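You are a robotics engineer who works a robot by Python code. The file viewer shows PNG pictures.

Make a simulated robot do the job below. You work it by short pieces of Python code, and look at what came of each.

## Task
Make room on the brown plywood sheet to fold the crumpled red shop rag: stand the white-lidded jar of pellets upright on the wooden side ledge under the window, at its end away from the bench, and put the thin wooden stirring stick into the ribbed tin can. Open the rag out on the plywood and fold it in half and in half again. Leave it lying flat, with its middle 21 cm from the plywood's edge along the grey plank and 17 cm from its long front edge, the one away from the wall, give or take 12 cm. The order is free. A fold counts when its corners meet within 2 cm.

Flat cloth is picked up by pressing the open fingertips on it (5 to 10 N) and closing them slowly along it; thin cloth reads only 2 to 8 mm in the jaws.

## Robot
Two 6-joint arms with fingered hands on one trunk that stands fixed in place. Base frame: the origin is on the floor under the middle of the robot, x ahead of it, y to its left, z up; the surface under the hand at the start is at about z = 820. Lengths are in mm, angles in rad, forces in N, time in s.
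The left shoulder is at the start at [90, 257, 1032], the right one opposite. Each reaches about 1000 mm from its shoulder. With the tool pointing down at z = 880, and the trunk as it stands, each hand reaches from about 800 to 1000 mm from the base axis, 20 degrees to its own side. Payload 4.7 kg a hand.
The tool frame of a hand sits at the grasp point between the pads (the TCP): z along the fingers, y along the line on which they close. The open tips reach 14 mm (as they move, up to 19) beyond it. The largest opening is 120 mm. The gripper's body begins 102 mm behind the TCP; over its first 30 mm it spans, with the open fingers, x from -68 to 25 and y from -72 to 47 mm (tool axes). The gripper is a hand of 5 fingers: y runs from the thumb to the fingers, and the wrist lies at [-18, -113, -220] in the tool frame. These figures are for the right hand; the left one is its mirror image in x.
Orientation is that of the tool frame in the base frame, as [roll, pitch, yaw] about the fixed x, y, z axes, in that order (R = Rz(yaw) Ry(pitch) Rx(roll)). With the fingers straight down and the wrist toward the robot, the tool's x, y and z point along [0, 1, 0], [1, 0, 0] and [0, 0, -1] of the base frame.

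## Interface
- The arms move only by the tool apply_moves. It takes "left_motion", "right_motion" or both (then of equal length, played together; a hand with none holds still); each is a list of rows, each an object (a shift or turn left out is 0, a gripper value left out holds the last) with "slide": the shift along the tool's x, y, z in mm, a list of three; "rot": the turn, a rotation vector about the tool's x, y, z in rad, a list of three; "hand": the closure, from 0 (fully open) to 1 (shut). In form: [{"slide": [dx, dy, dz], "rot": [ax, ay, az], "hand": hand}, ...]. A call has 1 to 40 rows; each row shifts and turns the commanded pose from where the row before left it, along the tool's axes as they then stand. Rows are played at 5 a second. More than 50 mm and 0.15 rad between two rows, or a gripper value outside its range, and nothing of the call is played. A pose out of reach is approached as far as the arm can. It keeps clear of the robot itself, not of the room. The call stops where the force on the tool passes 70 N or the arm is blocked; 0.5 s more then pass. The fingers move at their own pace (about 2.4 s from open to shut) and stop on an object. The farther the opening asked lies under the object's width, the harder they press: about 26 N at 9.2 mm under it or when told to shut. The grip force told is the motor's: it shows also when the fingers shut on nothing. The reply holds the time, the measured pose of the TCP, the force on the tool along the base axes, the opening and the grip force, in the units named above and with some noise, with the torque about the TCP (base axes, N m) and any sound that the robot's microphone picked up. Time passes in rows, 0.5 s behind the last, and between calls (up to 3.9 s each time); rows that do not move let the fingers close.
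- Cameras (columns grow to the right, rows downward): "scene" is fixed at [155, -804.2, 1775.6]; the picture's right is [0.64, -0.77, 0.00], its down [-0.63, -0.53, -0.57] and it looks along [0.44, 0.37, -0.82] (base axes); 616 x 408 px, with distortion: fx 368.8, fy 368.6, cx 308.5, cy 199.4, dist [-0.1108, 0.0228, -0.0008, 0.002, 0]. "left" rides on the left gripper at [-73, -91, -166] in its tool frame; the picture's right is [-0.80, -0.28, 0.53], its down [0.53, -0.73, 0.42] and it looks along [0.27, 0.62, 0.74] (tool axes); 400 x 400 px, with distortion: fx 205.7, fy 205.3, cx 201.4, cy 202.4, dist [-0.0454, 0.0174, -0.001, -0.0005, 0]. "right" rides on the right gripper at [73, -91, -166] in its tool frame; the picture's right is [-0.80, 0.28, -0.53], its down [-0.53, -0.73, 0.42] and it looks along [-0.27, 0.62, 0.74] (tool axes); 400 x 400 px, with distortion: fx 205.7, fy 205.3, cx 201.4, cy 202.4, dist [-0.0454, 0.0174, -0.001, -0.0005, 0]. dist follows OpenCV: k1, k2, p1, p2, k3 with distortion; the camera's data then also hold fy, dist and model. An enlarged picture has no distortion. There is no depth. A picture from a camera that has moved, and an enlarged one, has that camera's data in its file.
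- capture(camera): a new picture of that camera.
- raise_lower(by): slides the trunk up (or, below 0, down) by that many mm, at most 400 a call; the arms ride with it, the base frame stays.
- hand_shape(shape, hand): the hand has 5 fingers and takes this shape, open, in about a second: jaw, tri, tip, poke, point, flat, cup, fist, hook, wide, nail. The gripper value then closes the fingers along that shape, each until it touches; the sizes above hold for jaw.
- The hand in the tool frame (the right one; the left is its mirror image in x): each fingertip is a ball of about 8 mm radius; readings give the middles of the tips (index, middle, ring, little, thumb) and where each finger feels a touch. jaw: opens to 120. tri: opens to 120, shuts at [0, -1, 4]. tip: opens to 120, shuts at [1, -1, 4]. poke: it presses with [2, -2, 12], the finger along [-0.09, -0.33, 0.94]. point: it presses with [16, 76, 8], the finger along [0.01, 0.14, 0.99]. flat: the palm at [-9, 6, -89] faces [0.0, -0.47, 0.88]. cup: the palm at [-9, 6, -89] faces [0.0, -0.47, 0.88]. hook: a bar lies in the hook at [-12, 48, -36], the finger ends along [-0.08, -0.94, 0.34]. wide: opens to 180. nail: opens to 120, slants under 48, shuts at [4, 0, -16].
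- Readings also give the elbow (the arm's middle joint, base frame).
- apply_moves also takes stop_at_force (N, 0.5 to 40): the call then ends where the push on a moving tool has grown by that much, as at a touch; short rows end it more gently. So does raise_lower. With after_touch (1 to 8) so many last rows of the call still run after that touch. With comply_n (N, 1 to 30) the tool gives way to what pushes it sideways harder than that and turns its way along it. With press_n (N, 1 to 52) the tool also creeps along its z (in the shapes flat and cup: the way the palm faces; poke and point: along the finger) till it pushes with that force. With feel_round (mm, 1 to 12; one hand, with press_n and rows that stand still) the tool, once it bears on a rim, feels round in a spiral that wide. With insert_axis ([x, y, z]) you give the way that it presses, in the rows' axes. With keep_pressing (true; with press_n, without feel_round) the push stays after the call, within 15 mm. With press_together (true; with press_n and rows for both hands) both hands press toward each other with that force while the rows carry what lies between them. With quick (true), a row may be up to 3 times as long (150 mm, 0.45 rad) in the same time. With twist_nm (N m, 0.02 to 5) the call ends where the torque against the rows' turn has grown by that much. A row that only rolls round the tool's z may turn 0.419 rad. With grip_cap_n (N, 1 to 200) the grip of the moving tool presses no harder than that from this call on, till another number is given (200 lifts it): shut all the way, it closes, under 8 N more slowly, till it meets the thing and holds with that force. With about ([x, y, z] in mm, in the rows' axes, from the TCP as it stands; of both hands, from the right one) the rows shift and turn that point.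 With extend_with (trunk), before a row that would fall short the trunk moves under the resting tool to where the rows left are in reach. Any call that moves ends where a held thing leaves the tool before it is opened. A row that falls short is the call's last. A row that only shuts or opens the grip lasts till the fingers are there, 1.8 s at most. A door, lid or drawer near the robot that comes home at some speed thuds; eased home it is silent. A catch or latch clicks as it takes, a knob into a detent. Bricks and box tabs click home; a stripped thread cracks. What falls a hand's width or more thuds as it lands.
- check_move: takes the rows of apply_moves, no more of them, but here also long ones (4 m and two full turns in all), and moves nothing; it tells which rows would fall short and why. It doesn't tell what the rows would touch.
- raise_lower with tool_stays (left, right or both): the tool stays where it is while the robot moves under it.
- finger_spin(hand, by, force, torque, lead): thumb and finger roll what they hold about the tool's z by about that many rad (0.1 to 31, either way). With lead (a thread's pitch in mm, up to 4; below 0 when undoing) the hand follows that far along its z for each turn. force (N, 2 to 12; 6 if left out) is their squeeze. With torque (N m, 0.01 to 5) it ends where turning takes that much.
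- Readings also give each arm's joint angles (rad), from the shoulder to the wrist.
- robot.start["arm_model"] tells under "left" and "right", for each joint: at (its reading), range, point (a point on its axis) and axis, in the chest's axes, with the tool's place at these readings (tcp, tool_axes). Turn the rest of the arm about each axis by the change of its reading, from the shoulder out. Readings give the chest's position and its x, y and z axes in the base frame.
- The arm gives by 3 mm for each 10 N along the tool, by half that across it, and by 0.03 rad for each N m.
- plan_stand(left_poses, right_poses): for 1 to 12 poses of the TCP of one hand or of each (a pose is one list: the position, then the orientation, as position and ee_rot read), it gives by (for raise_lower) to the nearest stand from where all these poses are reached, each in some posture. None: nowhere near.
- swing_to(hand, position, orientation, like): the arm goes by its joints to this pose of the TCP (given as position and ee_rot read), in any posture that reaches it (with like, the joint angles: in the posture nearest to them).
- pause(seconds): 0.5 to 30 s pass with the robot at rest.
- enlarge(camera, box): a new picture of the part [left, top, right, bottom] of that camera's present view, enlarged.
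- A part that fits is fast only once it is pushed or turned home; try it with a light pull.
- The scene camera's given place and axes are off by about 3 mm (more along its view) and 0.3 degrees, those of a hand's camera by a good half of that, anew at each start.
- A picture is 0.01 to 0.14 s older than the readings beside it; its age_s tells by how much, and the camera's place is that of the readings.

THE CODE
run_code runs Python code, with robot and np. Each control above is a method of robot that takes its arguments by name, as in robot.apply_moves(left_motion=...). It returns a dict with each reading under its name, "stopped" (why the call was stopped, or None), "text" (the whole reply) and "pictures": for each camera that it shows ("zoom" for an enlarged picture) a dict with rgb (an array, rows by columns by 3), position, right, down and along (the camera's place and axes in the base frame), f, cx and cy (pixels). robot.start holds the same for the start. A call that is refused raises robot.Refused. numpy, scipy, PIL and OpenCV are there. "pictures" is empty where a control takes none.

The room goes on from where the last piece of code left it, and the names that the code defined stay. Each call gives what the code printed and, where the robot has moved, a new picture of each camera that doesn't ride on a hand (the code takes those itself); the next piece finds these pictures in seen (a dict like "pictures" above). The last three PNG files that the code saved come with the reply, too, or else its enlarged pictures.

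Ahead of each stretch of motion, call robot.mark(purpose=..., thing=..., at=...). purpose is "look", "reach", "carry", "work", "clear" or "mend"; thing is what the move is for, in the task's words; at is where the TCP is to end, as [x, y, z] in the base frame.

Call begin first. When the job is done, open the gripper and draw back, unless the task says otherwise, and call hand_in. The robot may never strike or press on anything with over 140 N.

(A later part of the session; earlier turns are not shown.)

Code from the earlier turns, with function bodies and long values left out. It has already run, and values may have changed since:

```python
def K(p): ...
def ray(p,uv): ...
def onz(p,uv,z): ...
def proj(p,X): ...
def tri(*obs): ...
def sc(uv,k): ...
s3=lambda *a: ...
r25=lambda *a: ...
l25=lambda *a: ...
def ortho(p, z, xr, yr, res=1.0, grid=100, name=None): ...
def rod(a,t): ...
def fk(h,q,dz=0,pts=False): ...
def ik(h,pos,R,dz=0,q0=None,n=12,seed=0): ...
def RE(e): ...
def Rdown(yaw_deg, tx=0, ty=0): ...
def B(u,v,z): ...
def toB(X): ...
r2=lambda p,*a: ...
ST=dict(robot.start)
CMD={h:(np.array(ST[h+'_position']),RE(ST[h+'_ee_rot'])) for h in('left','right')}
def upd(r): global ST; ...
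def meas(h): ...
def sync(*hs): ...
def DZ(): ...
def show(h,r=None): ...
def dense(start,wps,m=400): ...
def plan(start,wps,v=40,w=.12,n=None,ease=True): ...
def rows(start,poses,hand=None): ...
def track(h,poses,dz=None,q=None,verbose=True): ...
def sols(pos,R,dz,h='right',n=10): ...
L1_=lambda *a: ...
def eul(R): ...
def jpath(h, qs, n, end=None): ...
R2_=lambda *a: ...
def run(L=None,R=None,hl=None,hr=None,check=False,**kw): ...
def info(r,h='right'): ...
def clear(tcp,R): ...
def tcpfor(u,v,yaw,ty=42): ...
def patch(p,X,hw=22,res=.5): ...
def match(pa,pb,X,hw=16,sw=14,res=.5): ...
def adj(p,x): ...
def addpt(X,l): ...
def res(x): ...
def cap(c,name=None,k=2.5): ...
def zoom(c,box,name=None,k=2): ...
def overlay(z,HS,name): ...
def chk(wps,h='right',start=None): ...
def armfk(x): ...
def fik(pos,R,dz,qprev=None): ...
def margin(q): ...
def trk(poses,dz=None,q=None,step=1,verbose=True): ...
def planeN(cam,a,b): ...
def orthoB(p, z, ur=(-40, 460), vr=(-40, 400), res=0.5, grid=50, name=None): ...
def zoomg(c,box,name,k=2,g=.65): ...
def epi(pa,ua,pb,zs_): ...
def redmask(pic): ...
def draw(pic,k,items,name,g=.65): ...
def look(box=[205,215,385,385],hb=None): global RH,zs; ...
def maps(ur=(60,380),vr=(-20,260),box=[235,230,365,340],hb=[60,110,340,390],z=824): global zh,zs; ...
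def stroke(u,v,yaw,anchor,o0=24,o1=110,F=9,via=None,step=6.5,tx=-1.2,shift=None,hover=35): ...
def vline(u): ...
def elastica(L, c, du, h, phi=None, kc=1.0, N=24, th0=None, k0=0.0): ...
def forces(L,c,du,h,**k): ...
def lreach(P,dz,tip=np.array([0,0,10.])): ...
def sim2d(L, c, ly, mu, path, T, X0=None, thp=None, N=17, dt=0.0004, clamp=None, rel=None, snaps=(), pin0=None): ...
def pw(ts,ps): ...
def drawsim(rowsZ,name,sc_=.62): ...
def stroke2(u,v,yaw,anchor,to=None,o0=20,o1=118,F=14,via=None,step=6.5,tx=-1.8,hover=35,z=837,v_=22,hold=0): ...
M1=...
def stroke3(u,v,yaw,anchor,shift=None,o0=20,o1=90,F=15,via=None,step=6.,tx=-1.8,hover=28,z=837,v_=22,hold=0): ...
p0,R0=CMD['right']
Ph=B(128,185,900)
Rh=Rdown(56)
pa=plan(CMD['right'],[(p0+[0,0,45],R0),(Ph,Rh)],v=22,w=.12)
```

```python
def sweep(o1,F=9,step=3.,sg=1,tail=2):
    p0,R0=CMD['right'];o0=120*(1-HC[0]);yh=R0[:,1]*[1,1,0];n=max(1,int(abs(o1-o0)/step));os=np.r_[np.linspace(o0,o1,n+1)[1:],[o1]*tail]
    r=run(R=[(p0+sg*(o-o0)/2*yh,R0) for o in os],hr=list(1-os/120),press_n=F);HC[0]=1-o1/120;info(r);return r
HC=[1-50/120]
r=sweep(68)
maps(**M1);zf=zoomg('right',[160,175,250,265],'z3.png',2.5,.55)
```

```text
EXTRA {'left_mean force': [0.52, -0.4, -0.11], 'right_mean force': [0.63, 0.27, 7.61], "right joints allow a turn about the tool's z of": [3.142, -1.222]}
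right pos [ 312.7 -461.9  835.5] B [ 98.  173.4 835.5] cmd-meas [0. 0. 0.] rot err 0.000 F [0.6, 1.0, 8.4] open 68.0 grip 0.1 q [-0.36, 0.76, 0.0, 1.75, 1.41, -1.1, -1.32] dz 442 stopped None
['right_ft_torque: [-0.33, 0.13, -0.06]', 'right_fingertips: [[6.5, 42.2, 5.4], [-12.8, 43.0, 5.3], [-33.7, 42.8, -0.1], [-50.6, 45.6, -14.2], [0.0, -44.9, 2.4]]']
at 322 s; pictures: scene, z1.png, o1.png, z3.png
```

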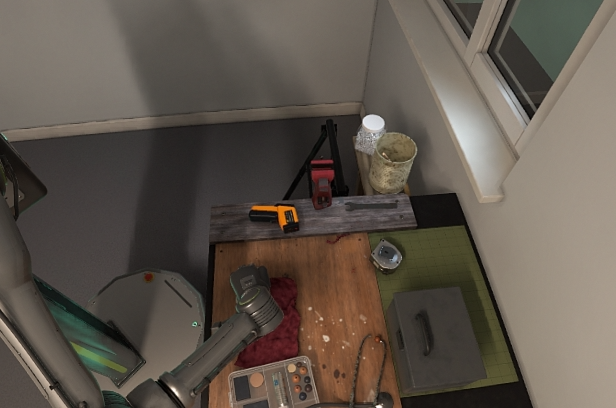

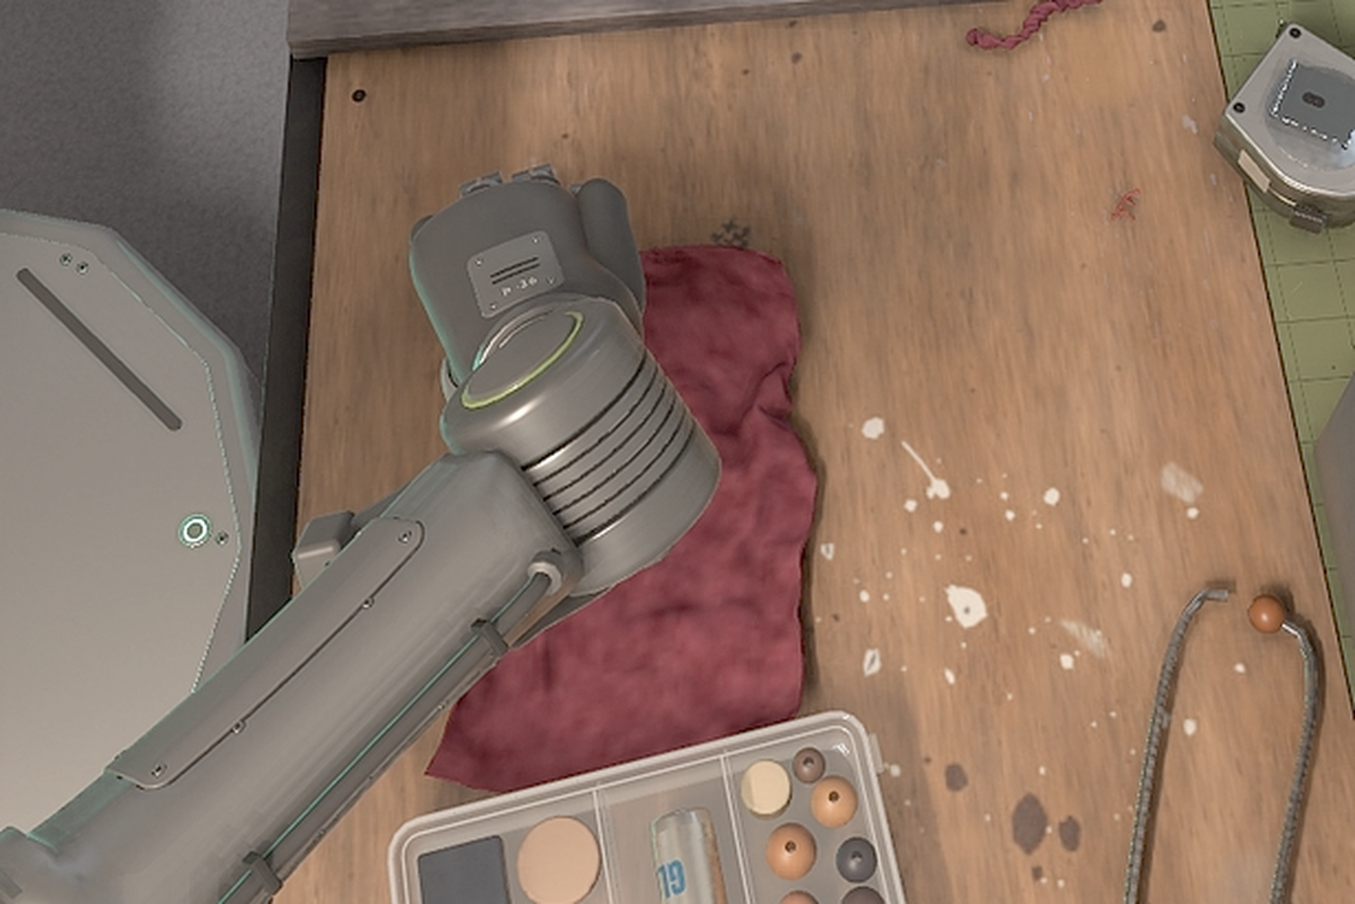

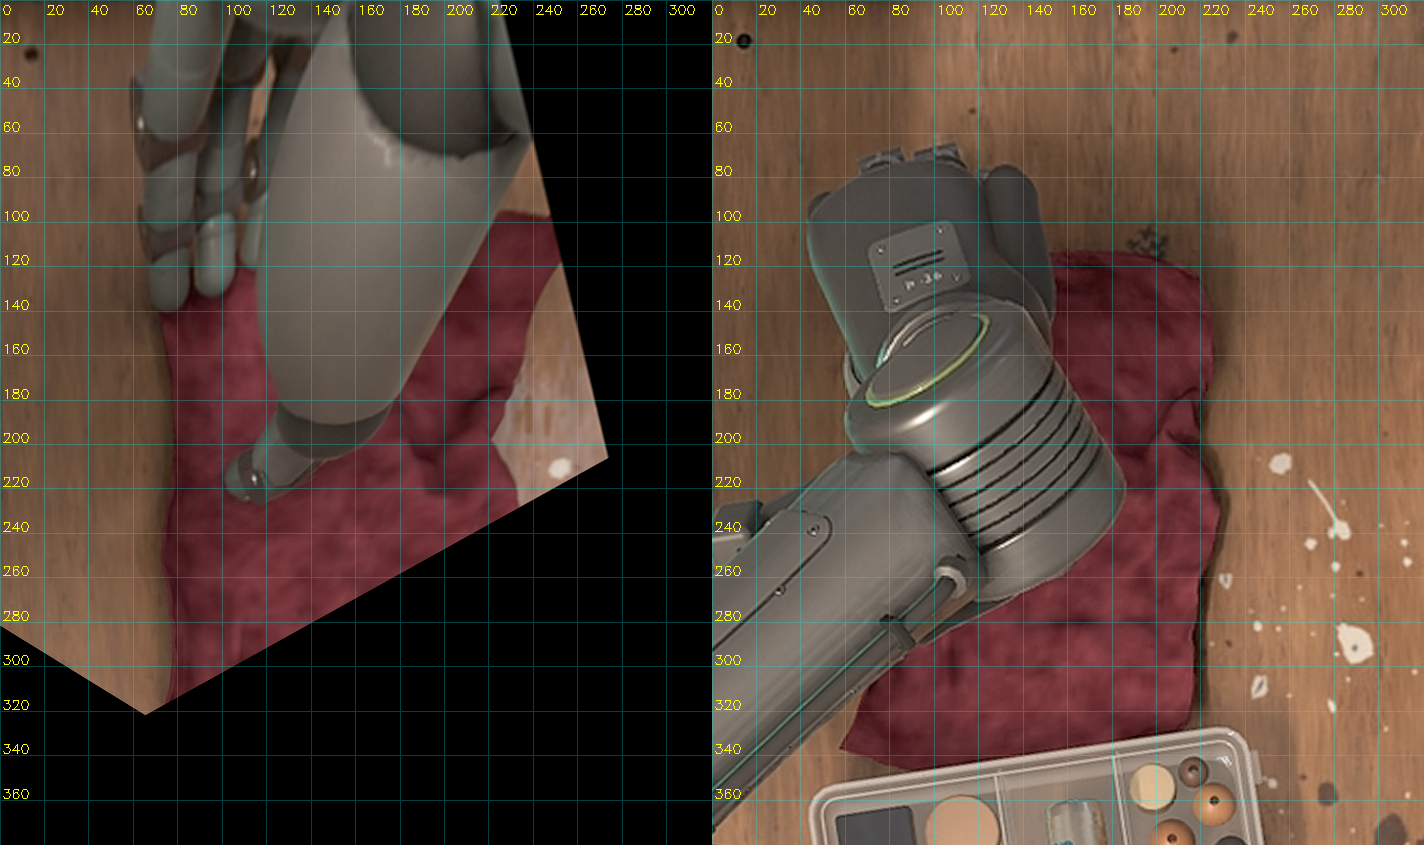

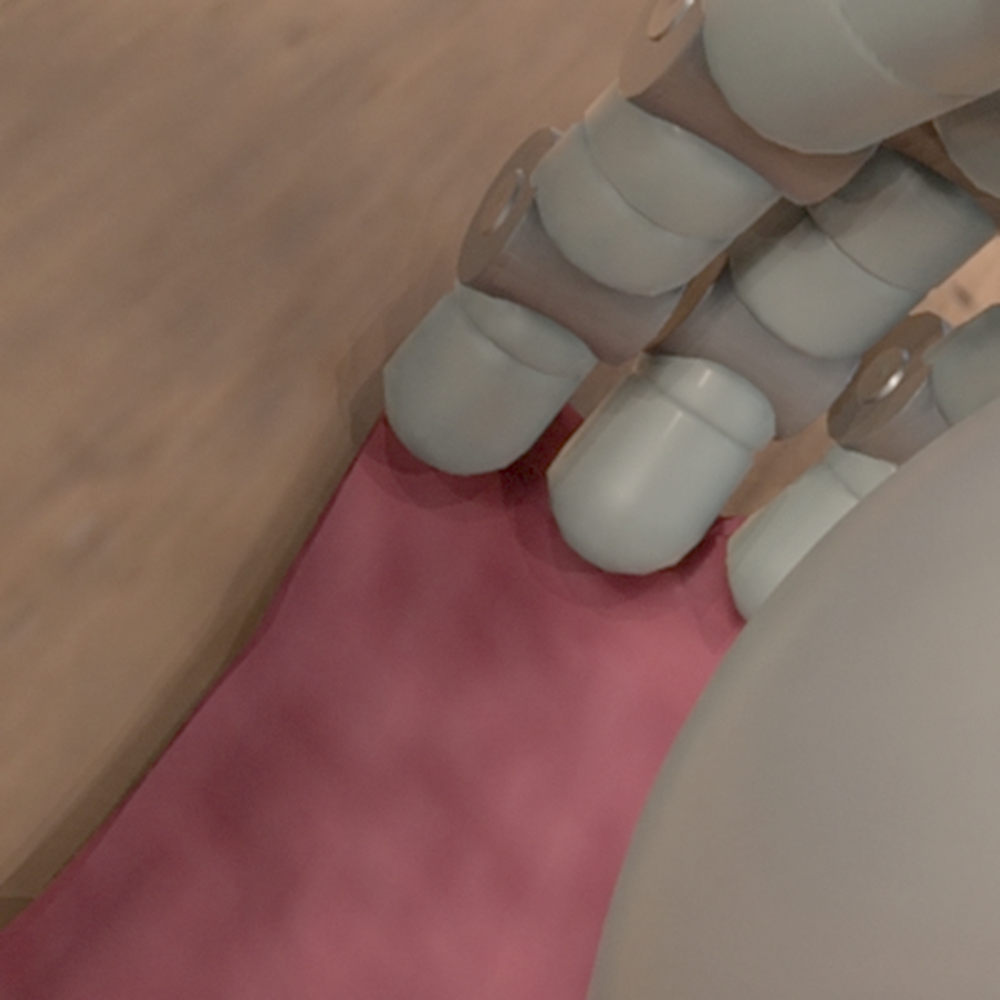

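```python
r=upd(robot.pause(seconds=10));print(ST['right_force'])
p0,R0=CMD['right']
Ph=B(150,190,897);Rh=Rdown(45)
pa=plan(CMD['right'],[(p0+[0,0,50],R0)],v=20)+plan((p0+[0,0,50],R0),[(Ph,Rh)],v=22,w=.12)
if run(R=pa,check=True):
    robot.mark(purpose='reach',thing='red shop rag',at=Ph.tolist())
    n=len(pa);r=run(R=pa,hr=[1-68/120]*4+list(np.linspace(1-68/120,1-24/120,n-4)));sync('right')
    maps(**M1);zf=zoomg('right',[100,175,230,305],'z3.png',2.5,.55)
```

```text
[0.4, -1.0, 8.8]
every row is in reach
EXTRA {"right joints allow a turn about the tool's z of": [2.443, -1.571]}
right pos [ 336.7 -509.4  891.4] B [148.6 190.  891.4] cmd-meas [ 1.  -1.   5.6] rot err 0.010 F [0.5, 0.0, -0.1] open 26.4 grip 0.0 q [-0.42, 0.94, 0.0, 1.84, 1.42, -0.87, -0.93] dz 440 stopped None
at 335 s; pictures: scene, z1.png, o1.png, z3.png
```

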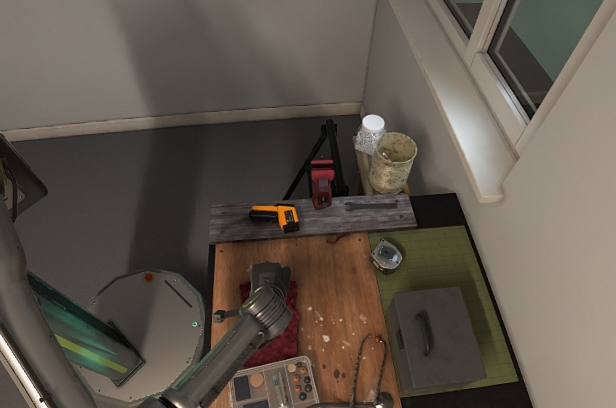

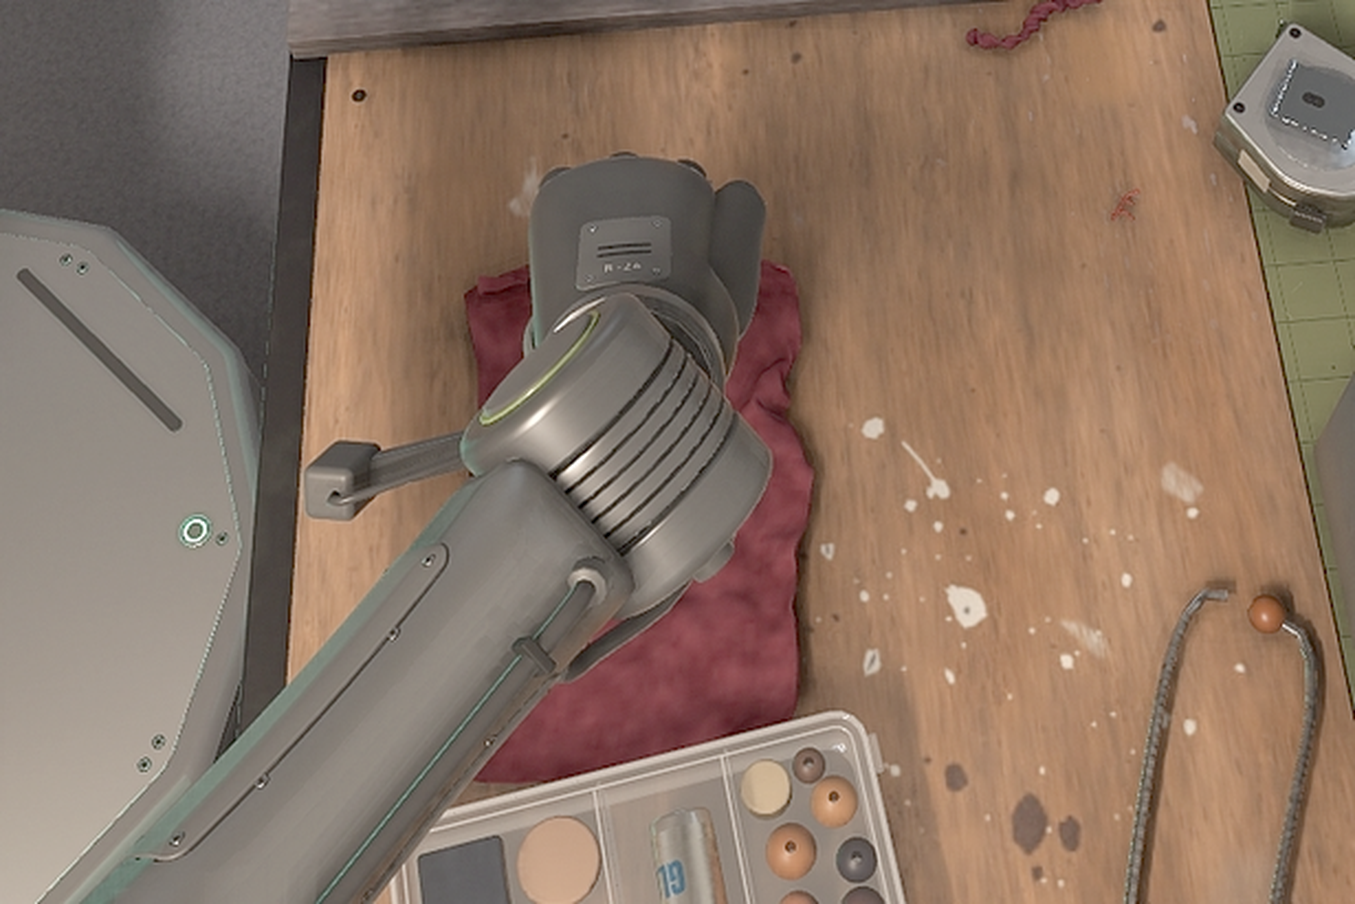

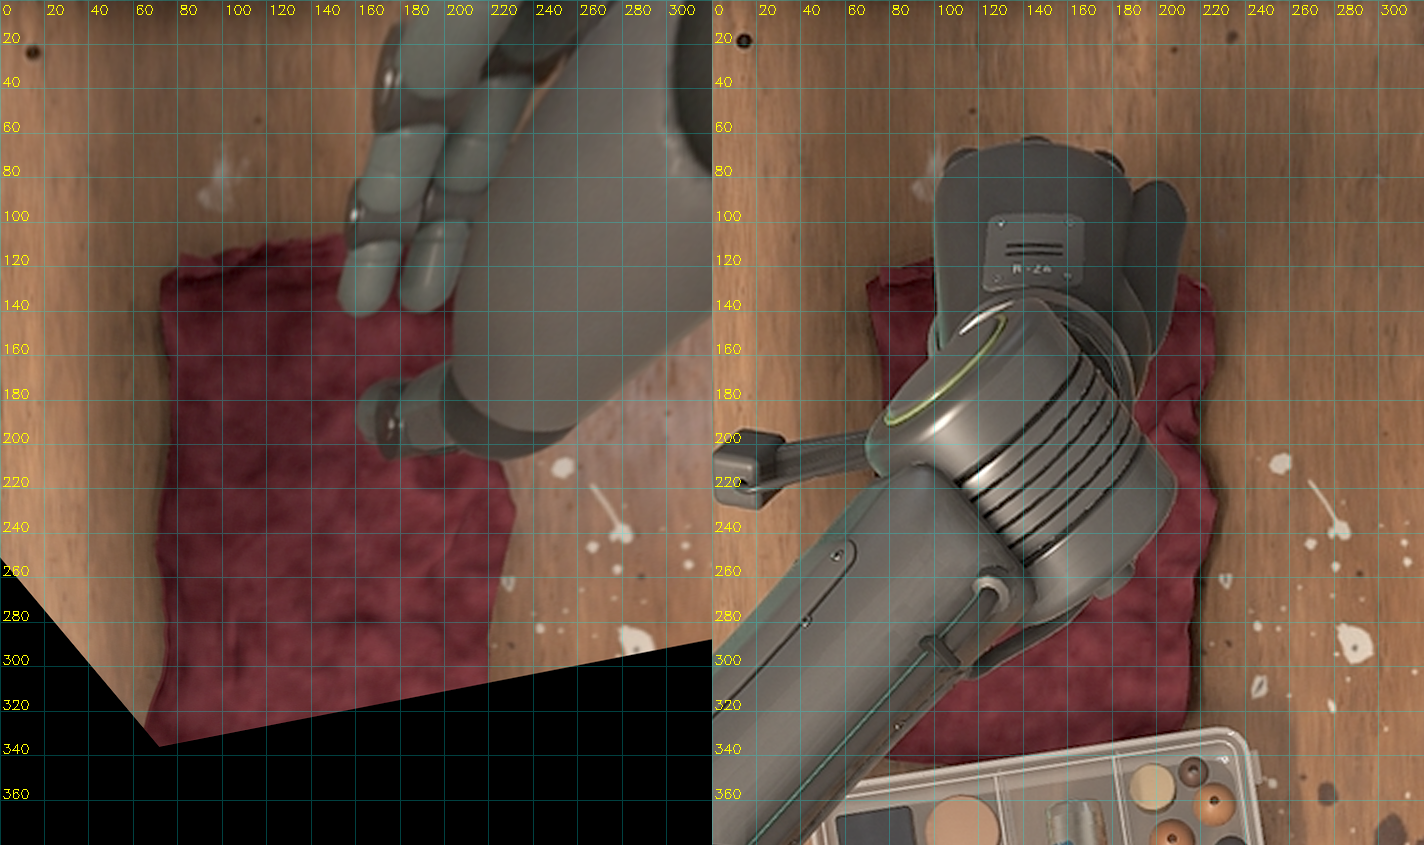

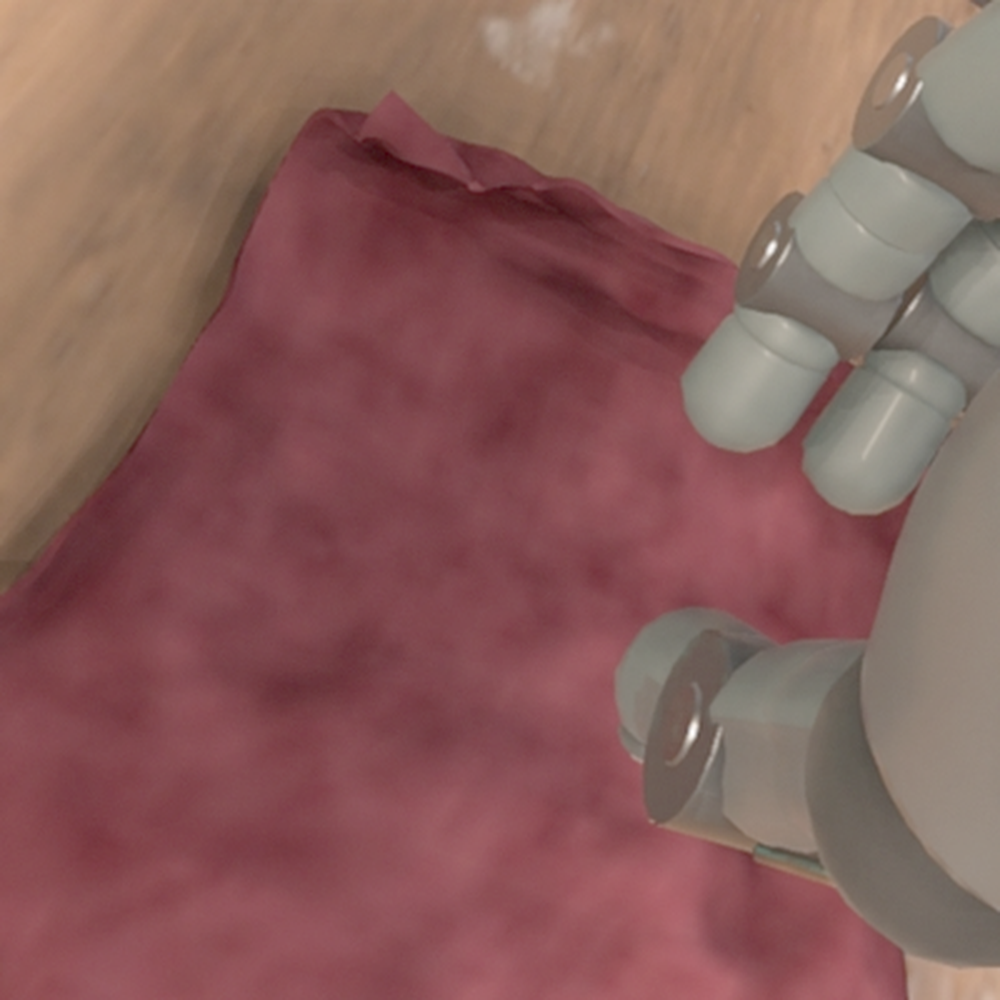

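```python
robot.mark(purpose='mend',thing='red shop rag',at=B(186,148,835).tolist())
r=stroke3(178,176,28,'thumb',o1=71,F=9,step=3.5,hover=42,tx=-2.2,z=838)
maps(**M1);zf=zoomg('right',[160,175,250,265],'z3.png',2.5,.55)
```

```text
every row is in reach
EXTRA {"right joints allow a turn about the tool's z of": [2.443, -1.92]}
right pos [ 366.1 -520.6  837.7] B [177.3 177.1 837.7] cmd-meas [1.3 0.3 0.3] rot err 0.005 F [0.1, 0.0, 0.2] open 20.0 grip 0.0 q [-0.38, 0.8, 0.0, 1.73, 1.24, -0.74, -0.74] dz 440 stopped None
EXTRA {"right joints allow a turn about the tool's z of": [2.618, -1.92]}
right pos [ 388.8 -509.5  834.2] B [185.5 153.2 834.2] cmd-meas [0. 0. 0.] rot err 0.000 F [-0.8, -1.0, 7.8] open 71.5 grip 7.7 q [-0.32, 0.76, 0.0, 1.71, 1.17, -0.8, -0.7] dz 441 stopped None
['right_ft_torque: [-0.23, 0.41, -0.03]', 'right_fingertips: [[6.6, 41.8, 5.2], [-12.8, 43.3, 5.0], [-33.7, 41.4, -0.2], [-51.2, 43.3, -14.0], [0.0, -48.0, 4.1]]']
at 342 s; pictures: scene, z1.png, o1.png, z3.png
```

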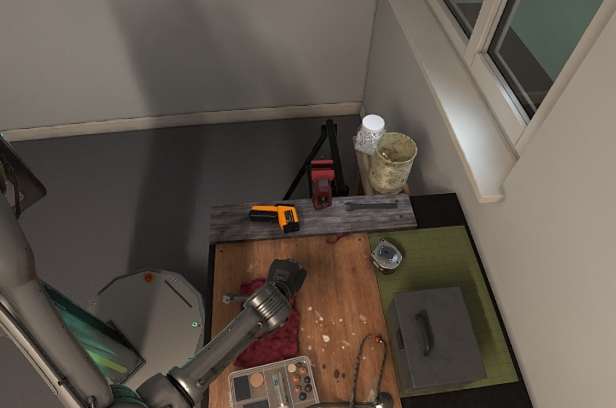

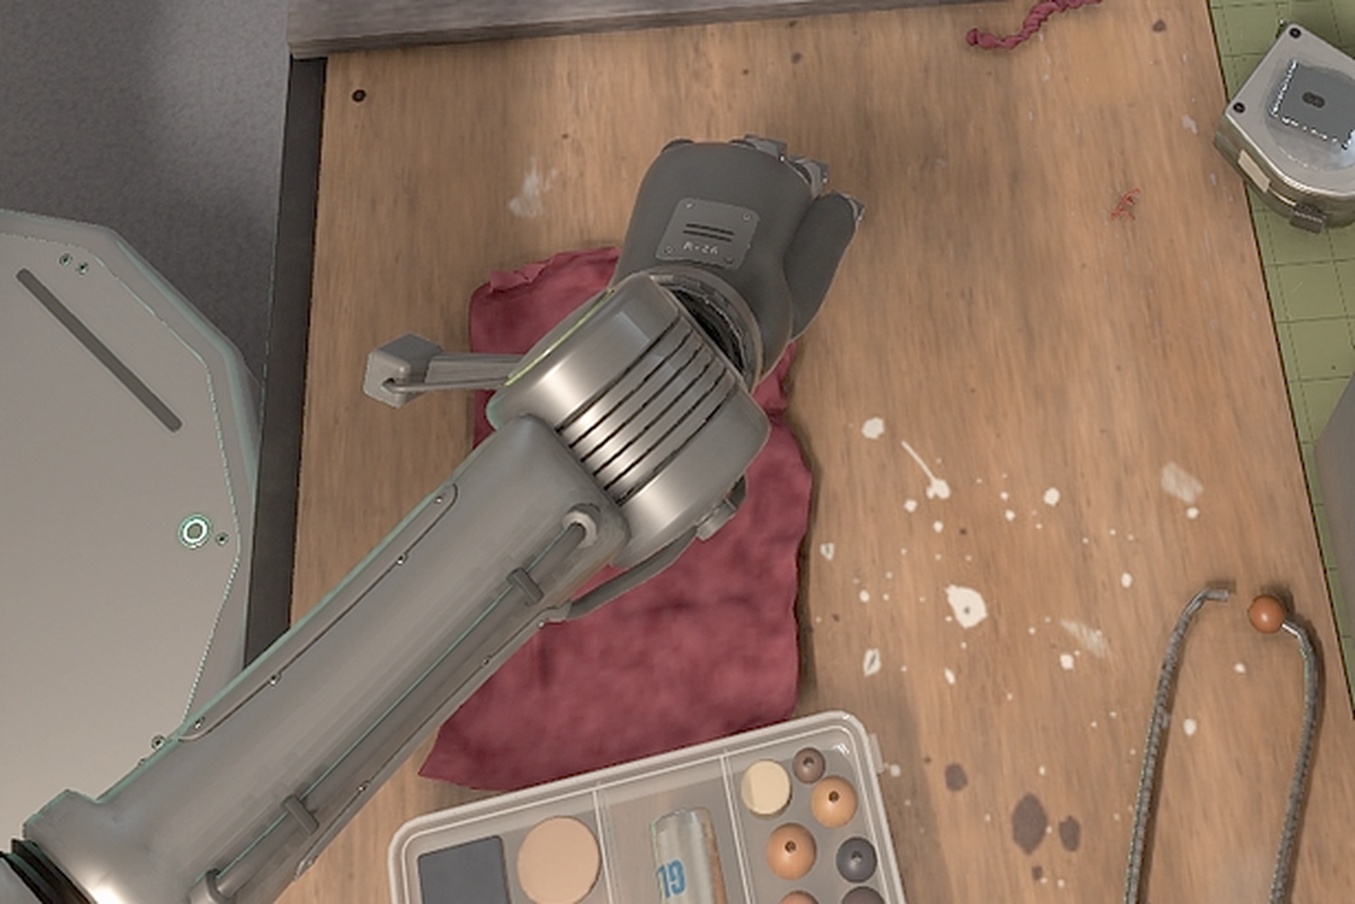

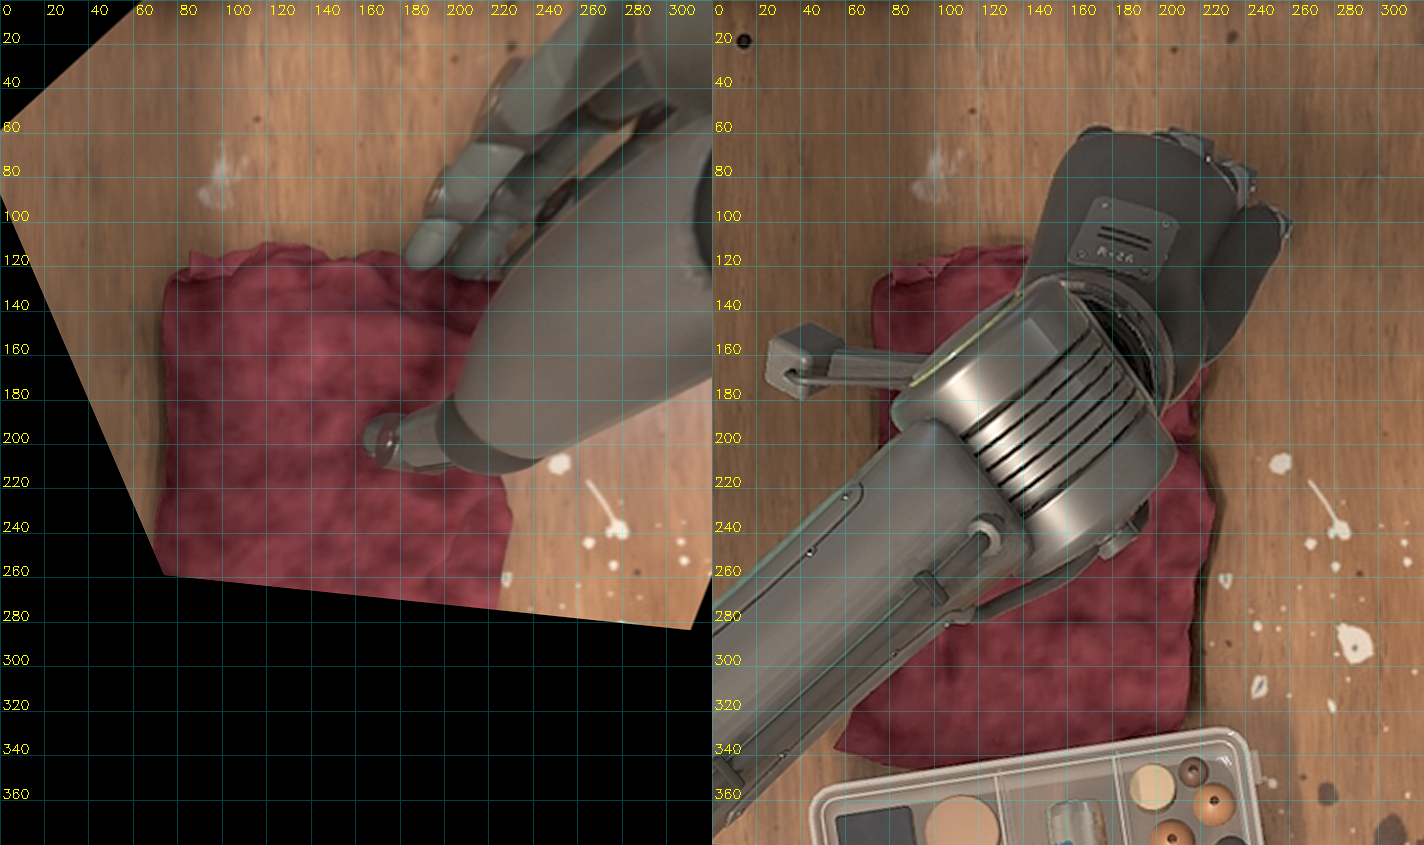

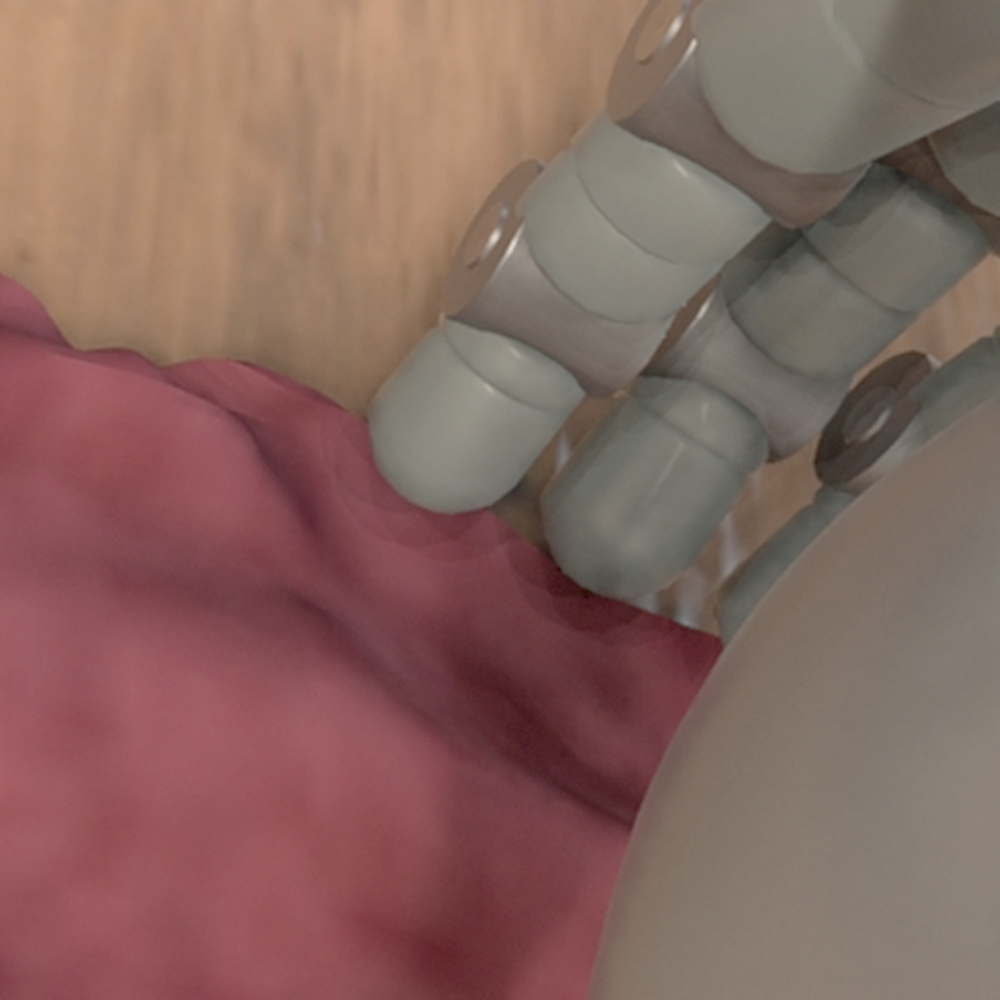

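```python
r=upd(robot.pause(seconds=5))
p0,R0=CMD['right']
Ph=B(146,135,897);Rh=Rdown(47)
pa=plan(CMD['right'],[(p0+[0,0,50],R0)],v=20)+plan((p0+[0,0,50],R0),[(Ph,Rh)],v=22,w=.12)
if run(R=pa,check=True):
    robot.mark(purpose='reach',thing='red shop rag',at=Ph.tolist())
    n=len(pa);r=run(R=pa,hr=list(np.linspace(1-72/120,0,n)))
    r=upd(robot.hand_shape(shape='tip',hand='right'));sync('right')
    maps(**M1);zf=zoomg('right',[100,175,230,305],'z3.png',2.5,.55)
```

```text
every row is in reach
EXTRA {"right joints allow a turn about the tool's z of": [2.443, -1.396]}
right pos [ 374.  -468.5  895.4] B [146.  134.7 895.4] cmd-meas [-0.2 -0.2  1.6] rot err 0.010 F [0.3, 0.2, 0.6] open 117.5 grip 0.0 q [-0.32, 0.85, 0.0, 1.88, 1.28, -0.99, -0.84] dz 440 stopped None
at 354 s; pictures: scene, z1.png, o1.png, z3.png
```

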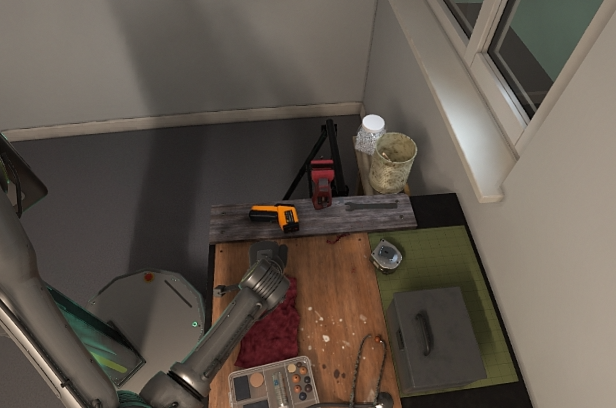

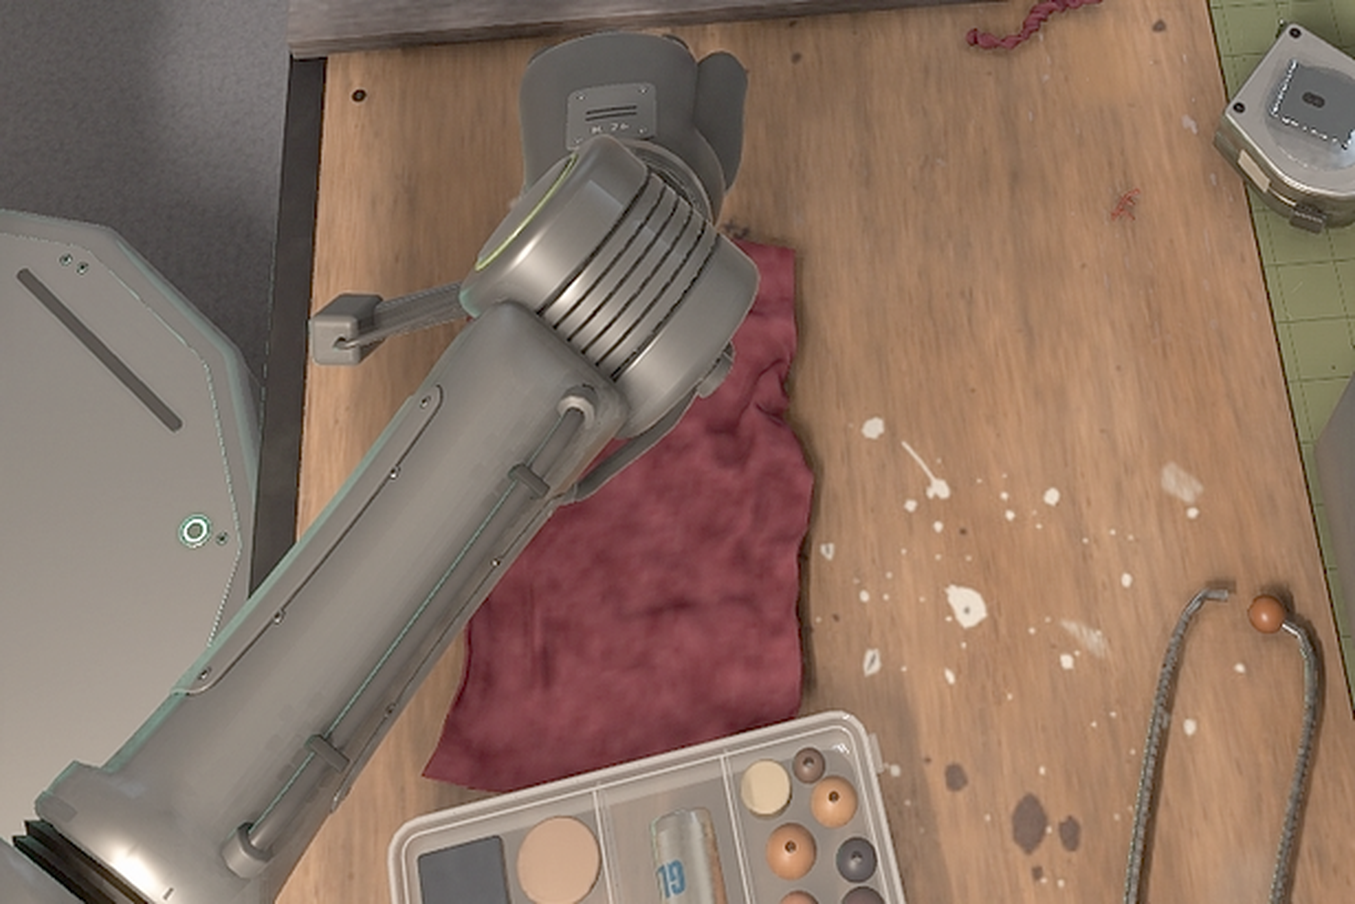

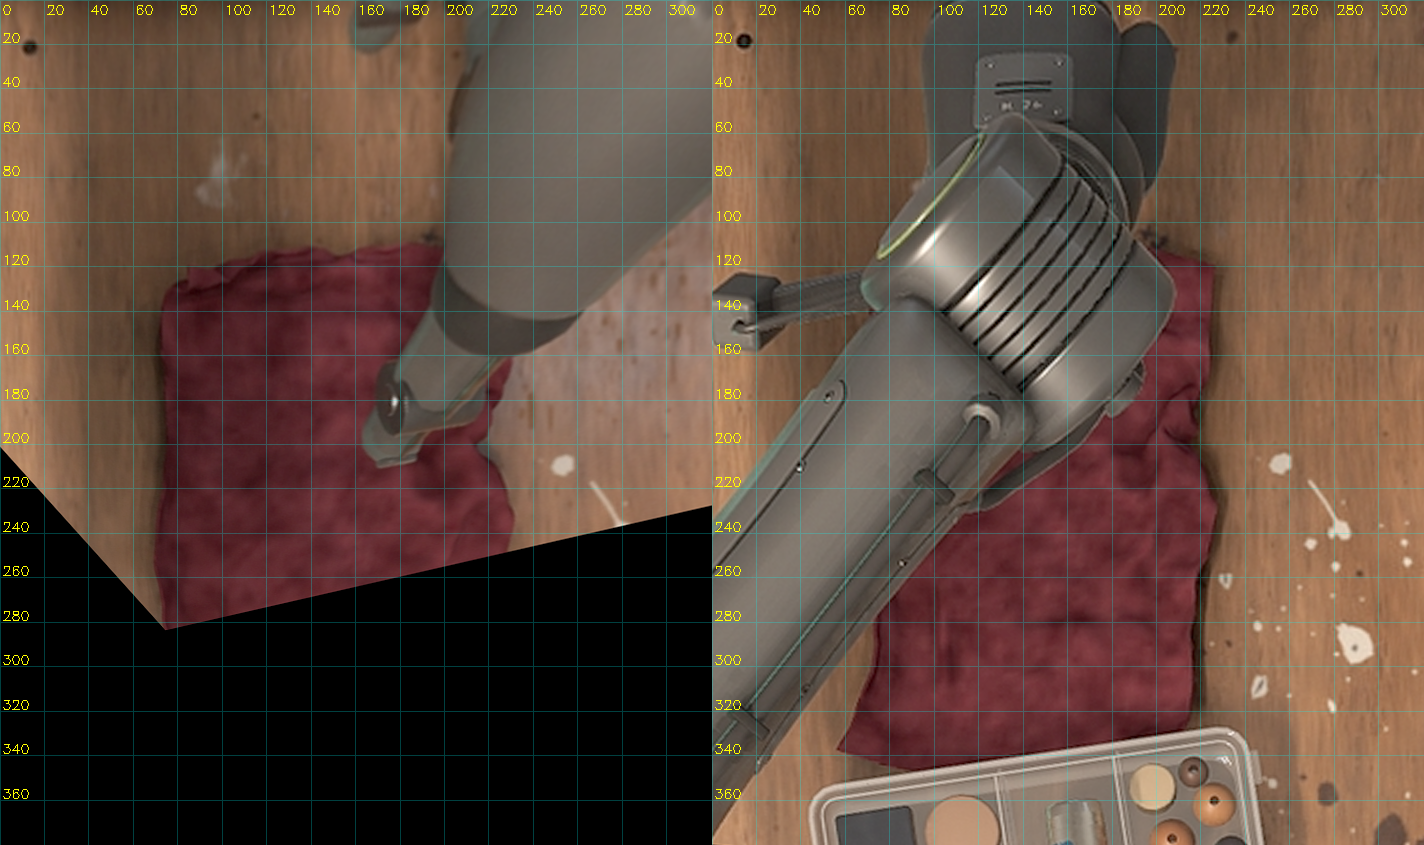

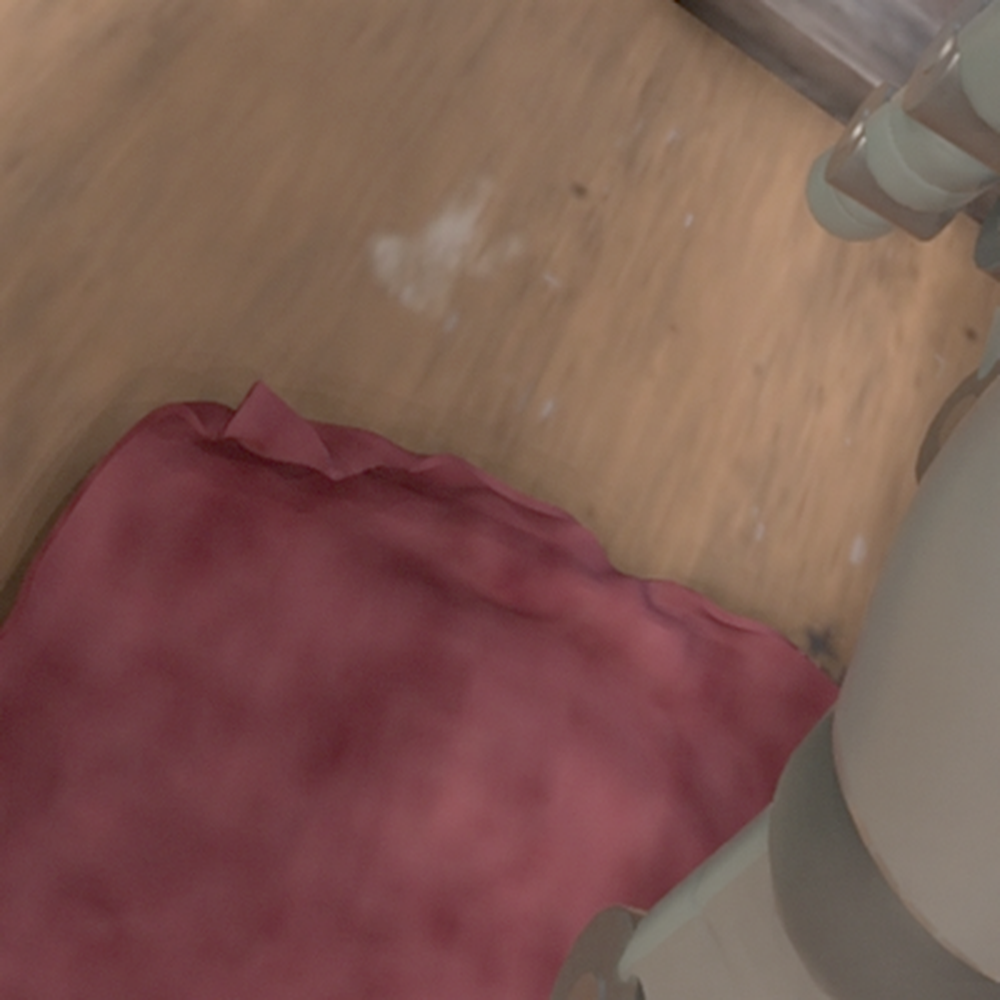

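```python
robot.mark(purpose='mend',thing='red shop rag',at=B(99,146,835).tolist())
r=stroke3(106,160,73,'thumb',o1=49,F=8,step=2.8,hover=40,tx=-2.4,z=837)
maps(**M1);zf=zoomg('right',[150,190,230,270],'z3.png',2.5,.55)
```

```text
every row is in reach
EXTRA {"right joints allow a turn about the tool's z of": [3.142, -1.047]}
right pos [ 326.8 -458.2  835.2] B [105.4 160.8 835.2] cmd-meas [1.  0.1 1.8] rot err 0.001 F [-0.6, -0.2, 0.4] open 20.5 grip 0.1 q [-0.28, 0.75, 0.0, 1.69, 1.44, -1.24, -1.46] dz 440 stopped None
EXTRA {"right joints allow a turn about the tool's z of": [3.142, -1.047]}
right pos [ 330.1 -447.2  833.9] B [ 99.9 150.7 833.9] cmd-meas [0. 0. 0.] rot err 0.000 F [-0.7, -0.6, 5.7] open 43.4 grip 7.2 q [-0.27, 0.72, 0.0, 1.71, 1.39, -1.26, -1.43] dz 441 stopped None
['right_ft_torque: [-0.2, 0.05, 0.03]', 'right_fingertips: [[0.3, 22.3, 3.2], [-9.7, -6.1, -60.2], [-30.1, -9.7, -69.4], [-42.3, -10.1, -76.2], [0.6, -28.9, 3.2]]']
at 362 s; pictures: scene, z1.png, o1.png, z3.png
```

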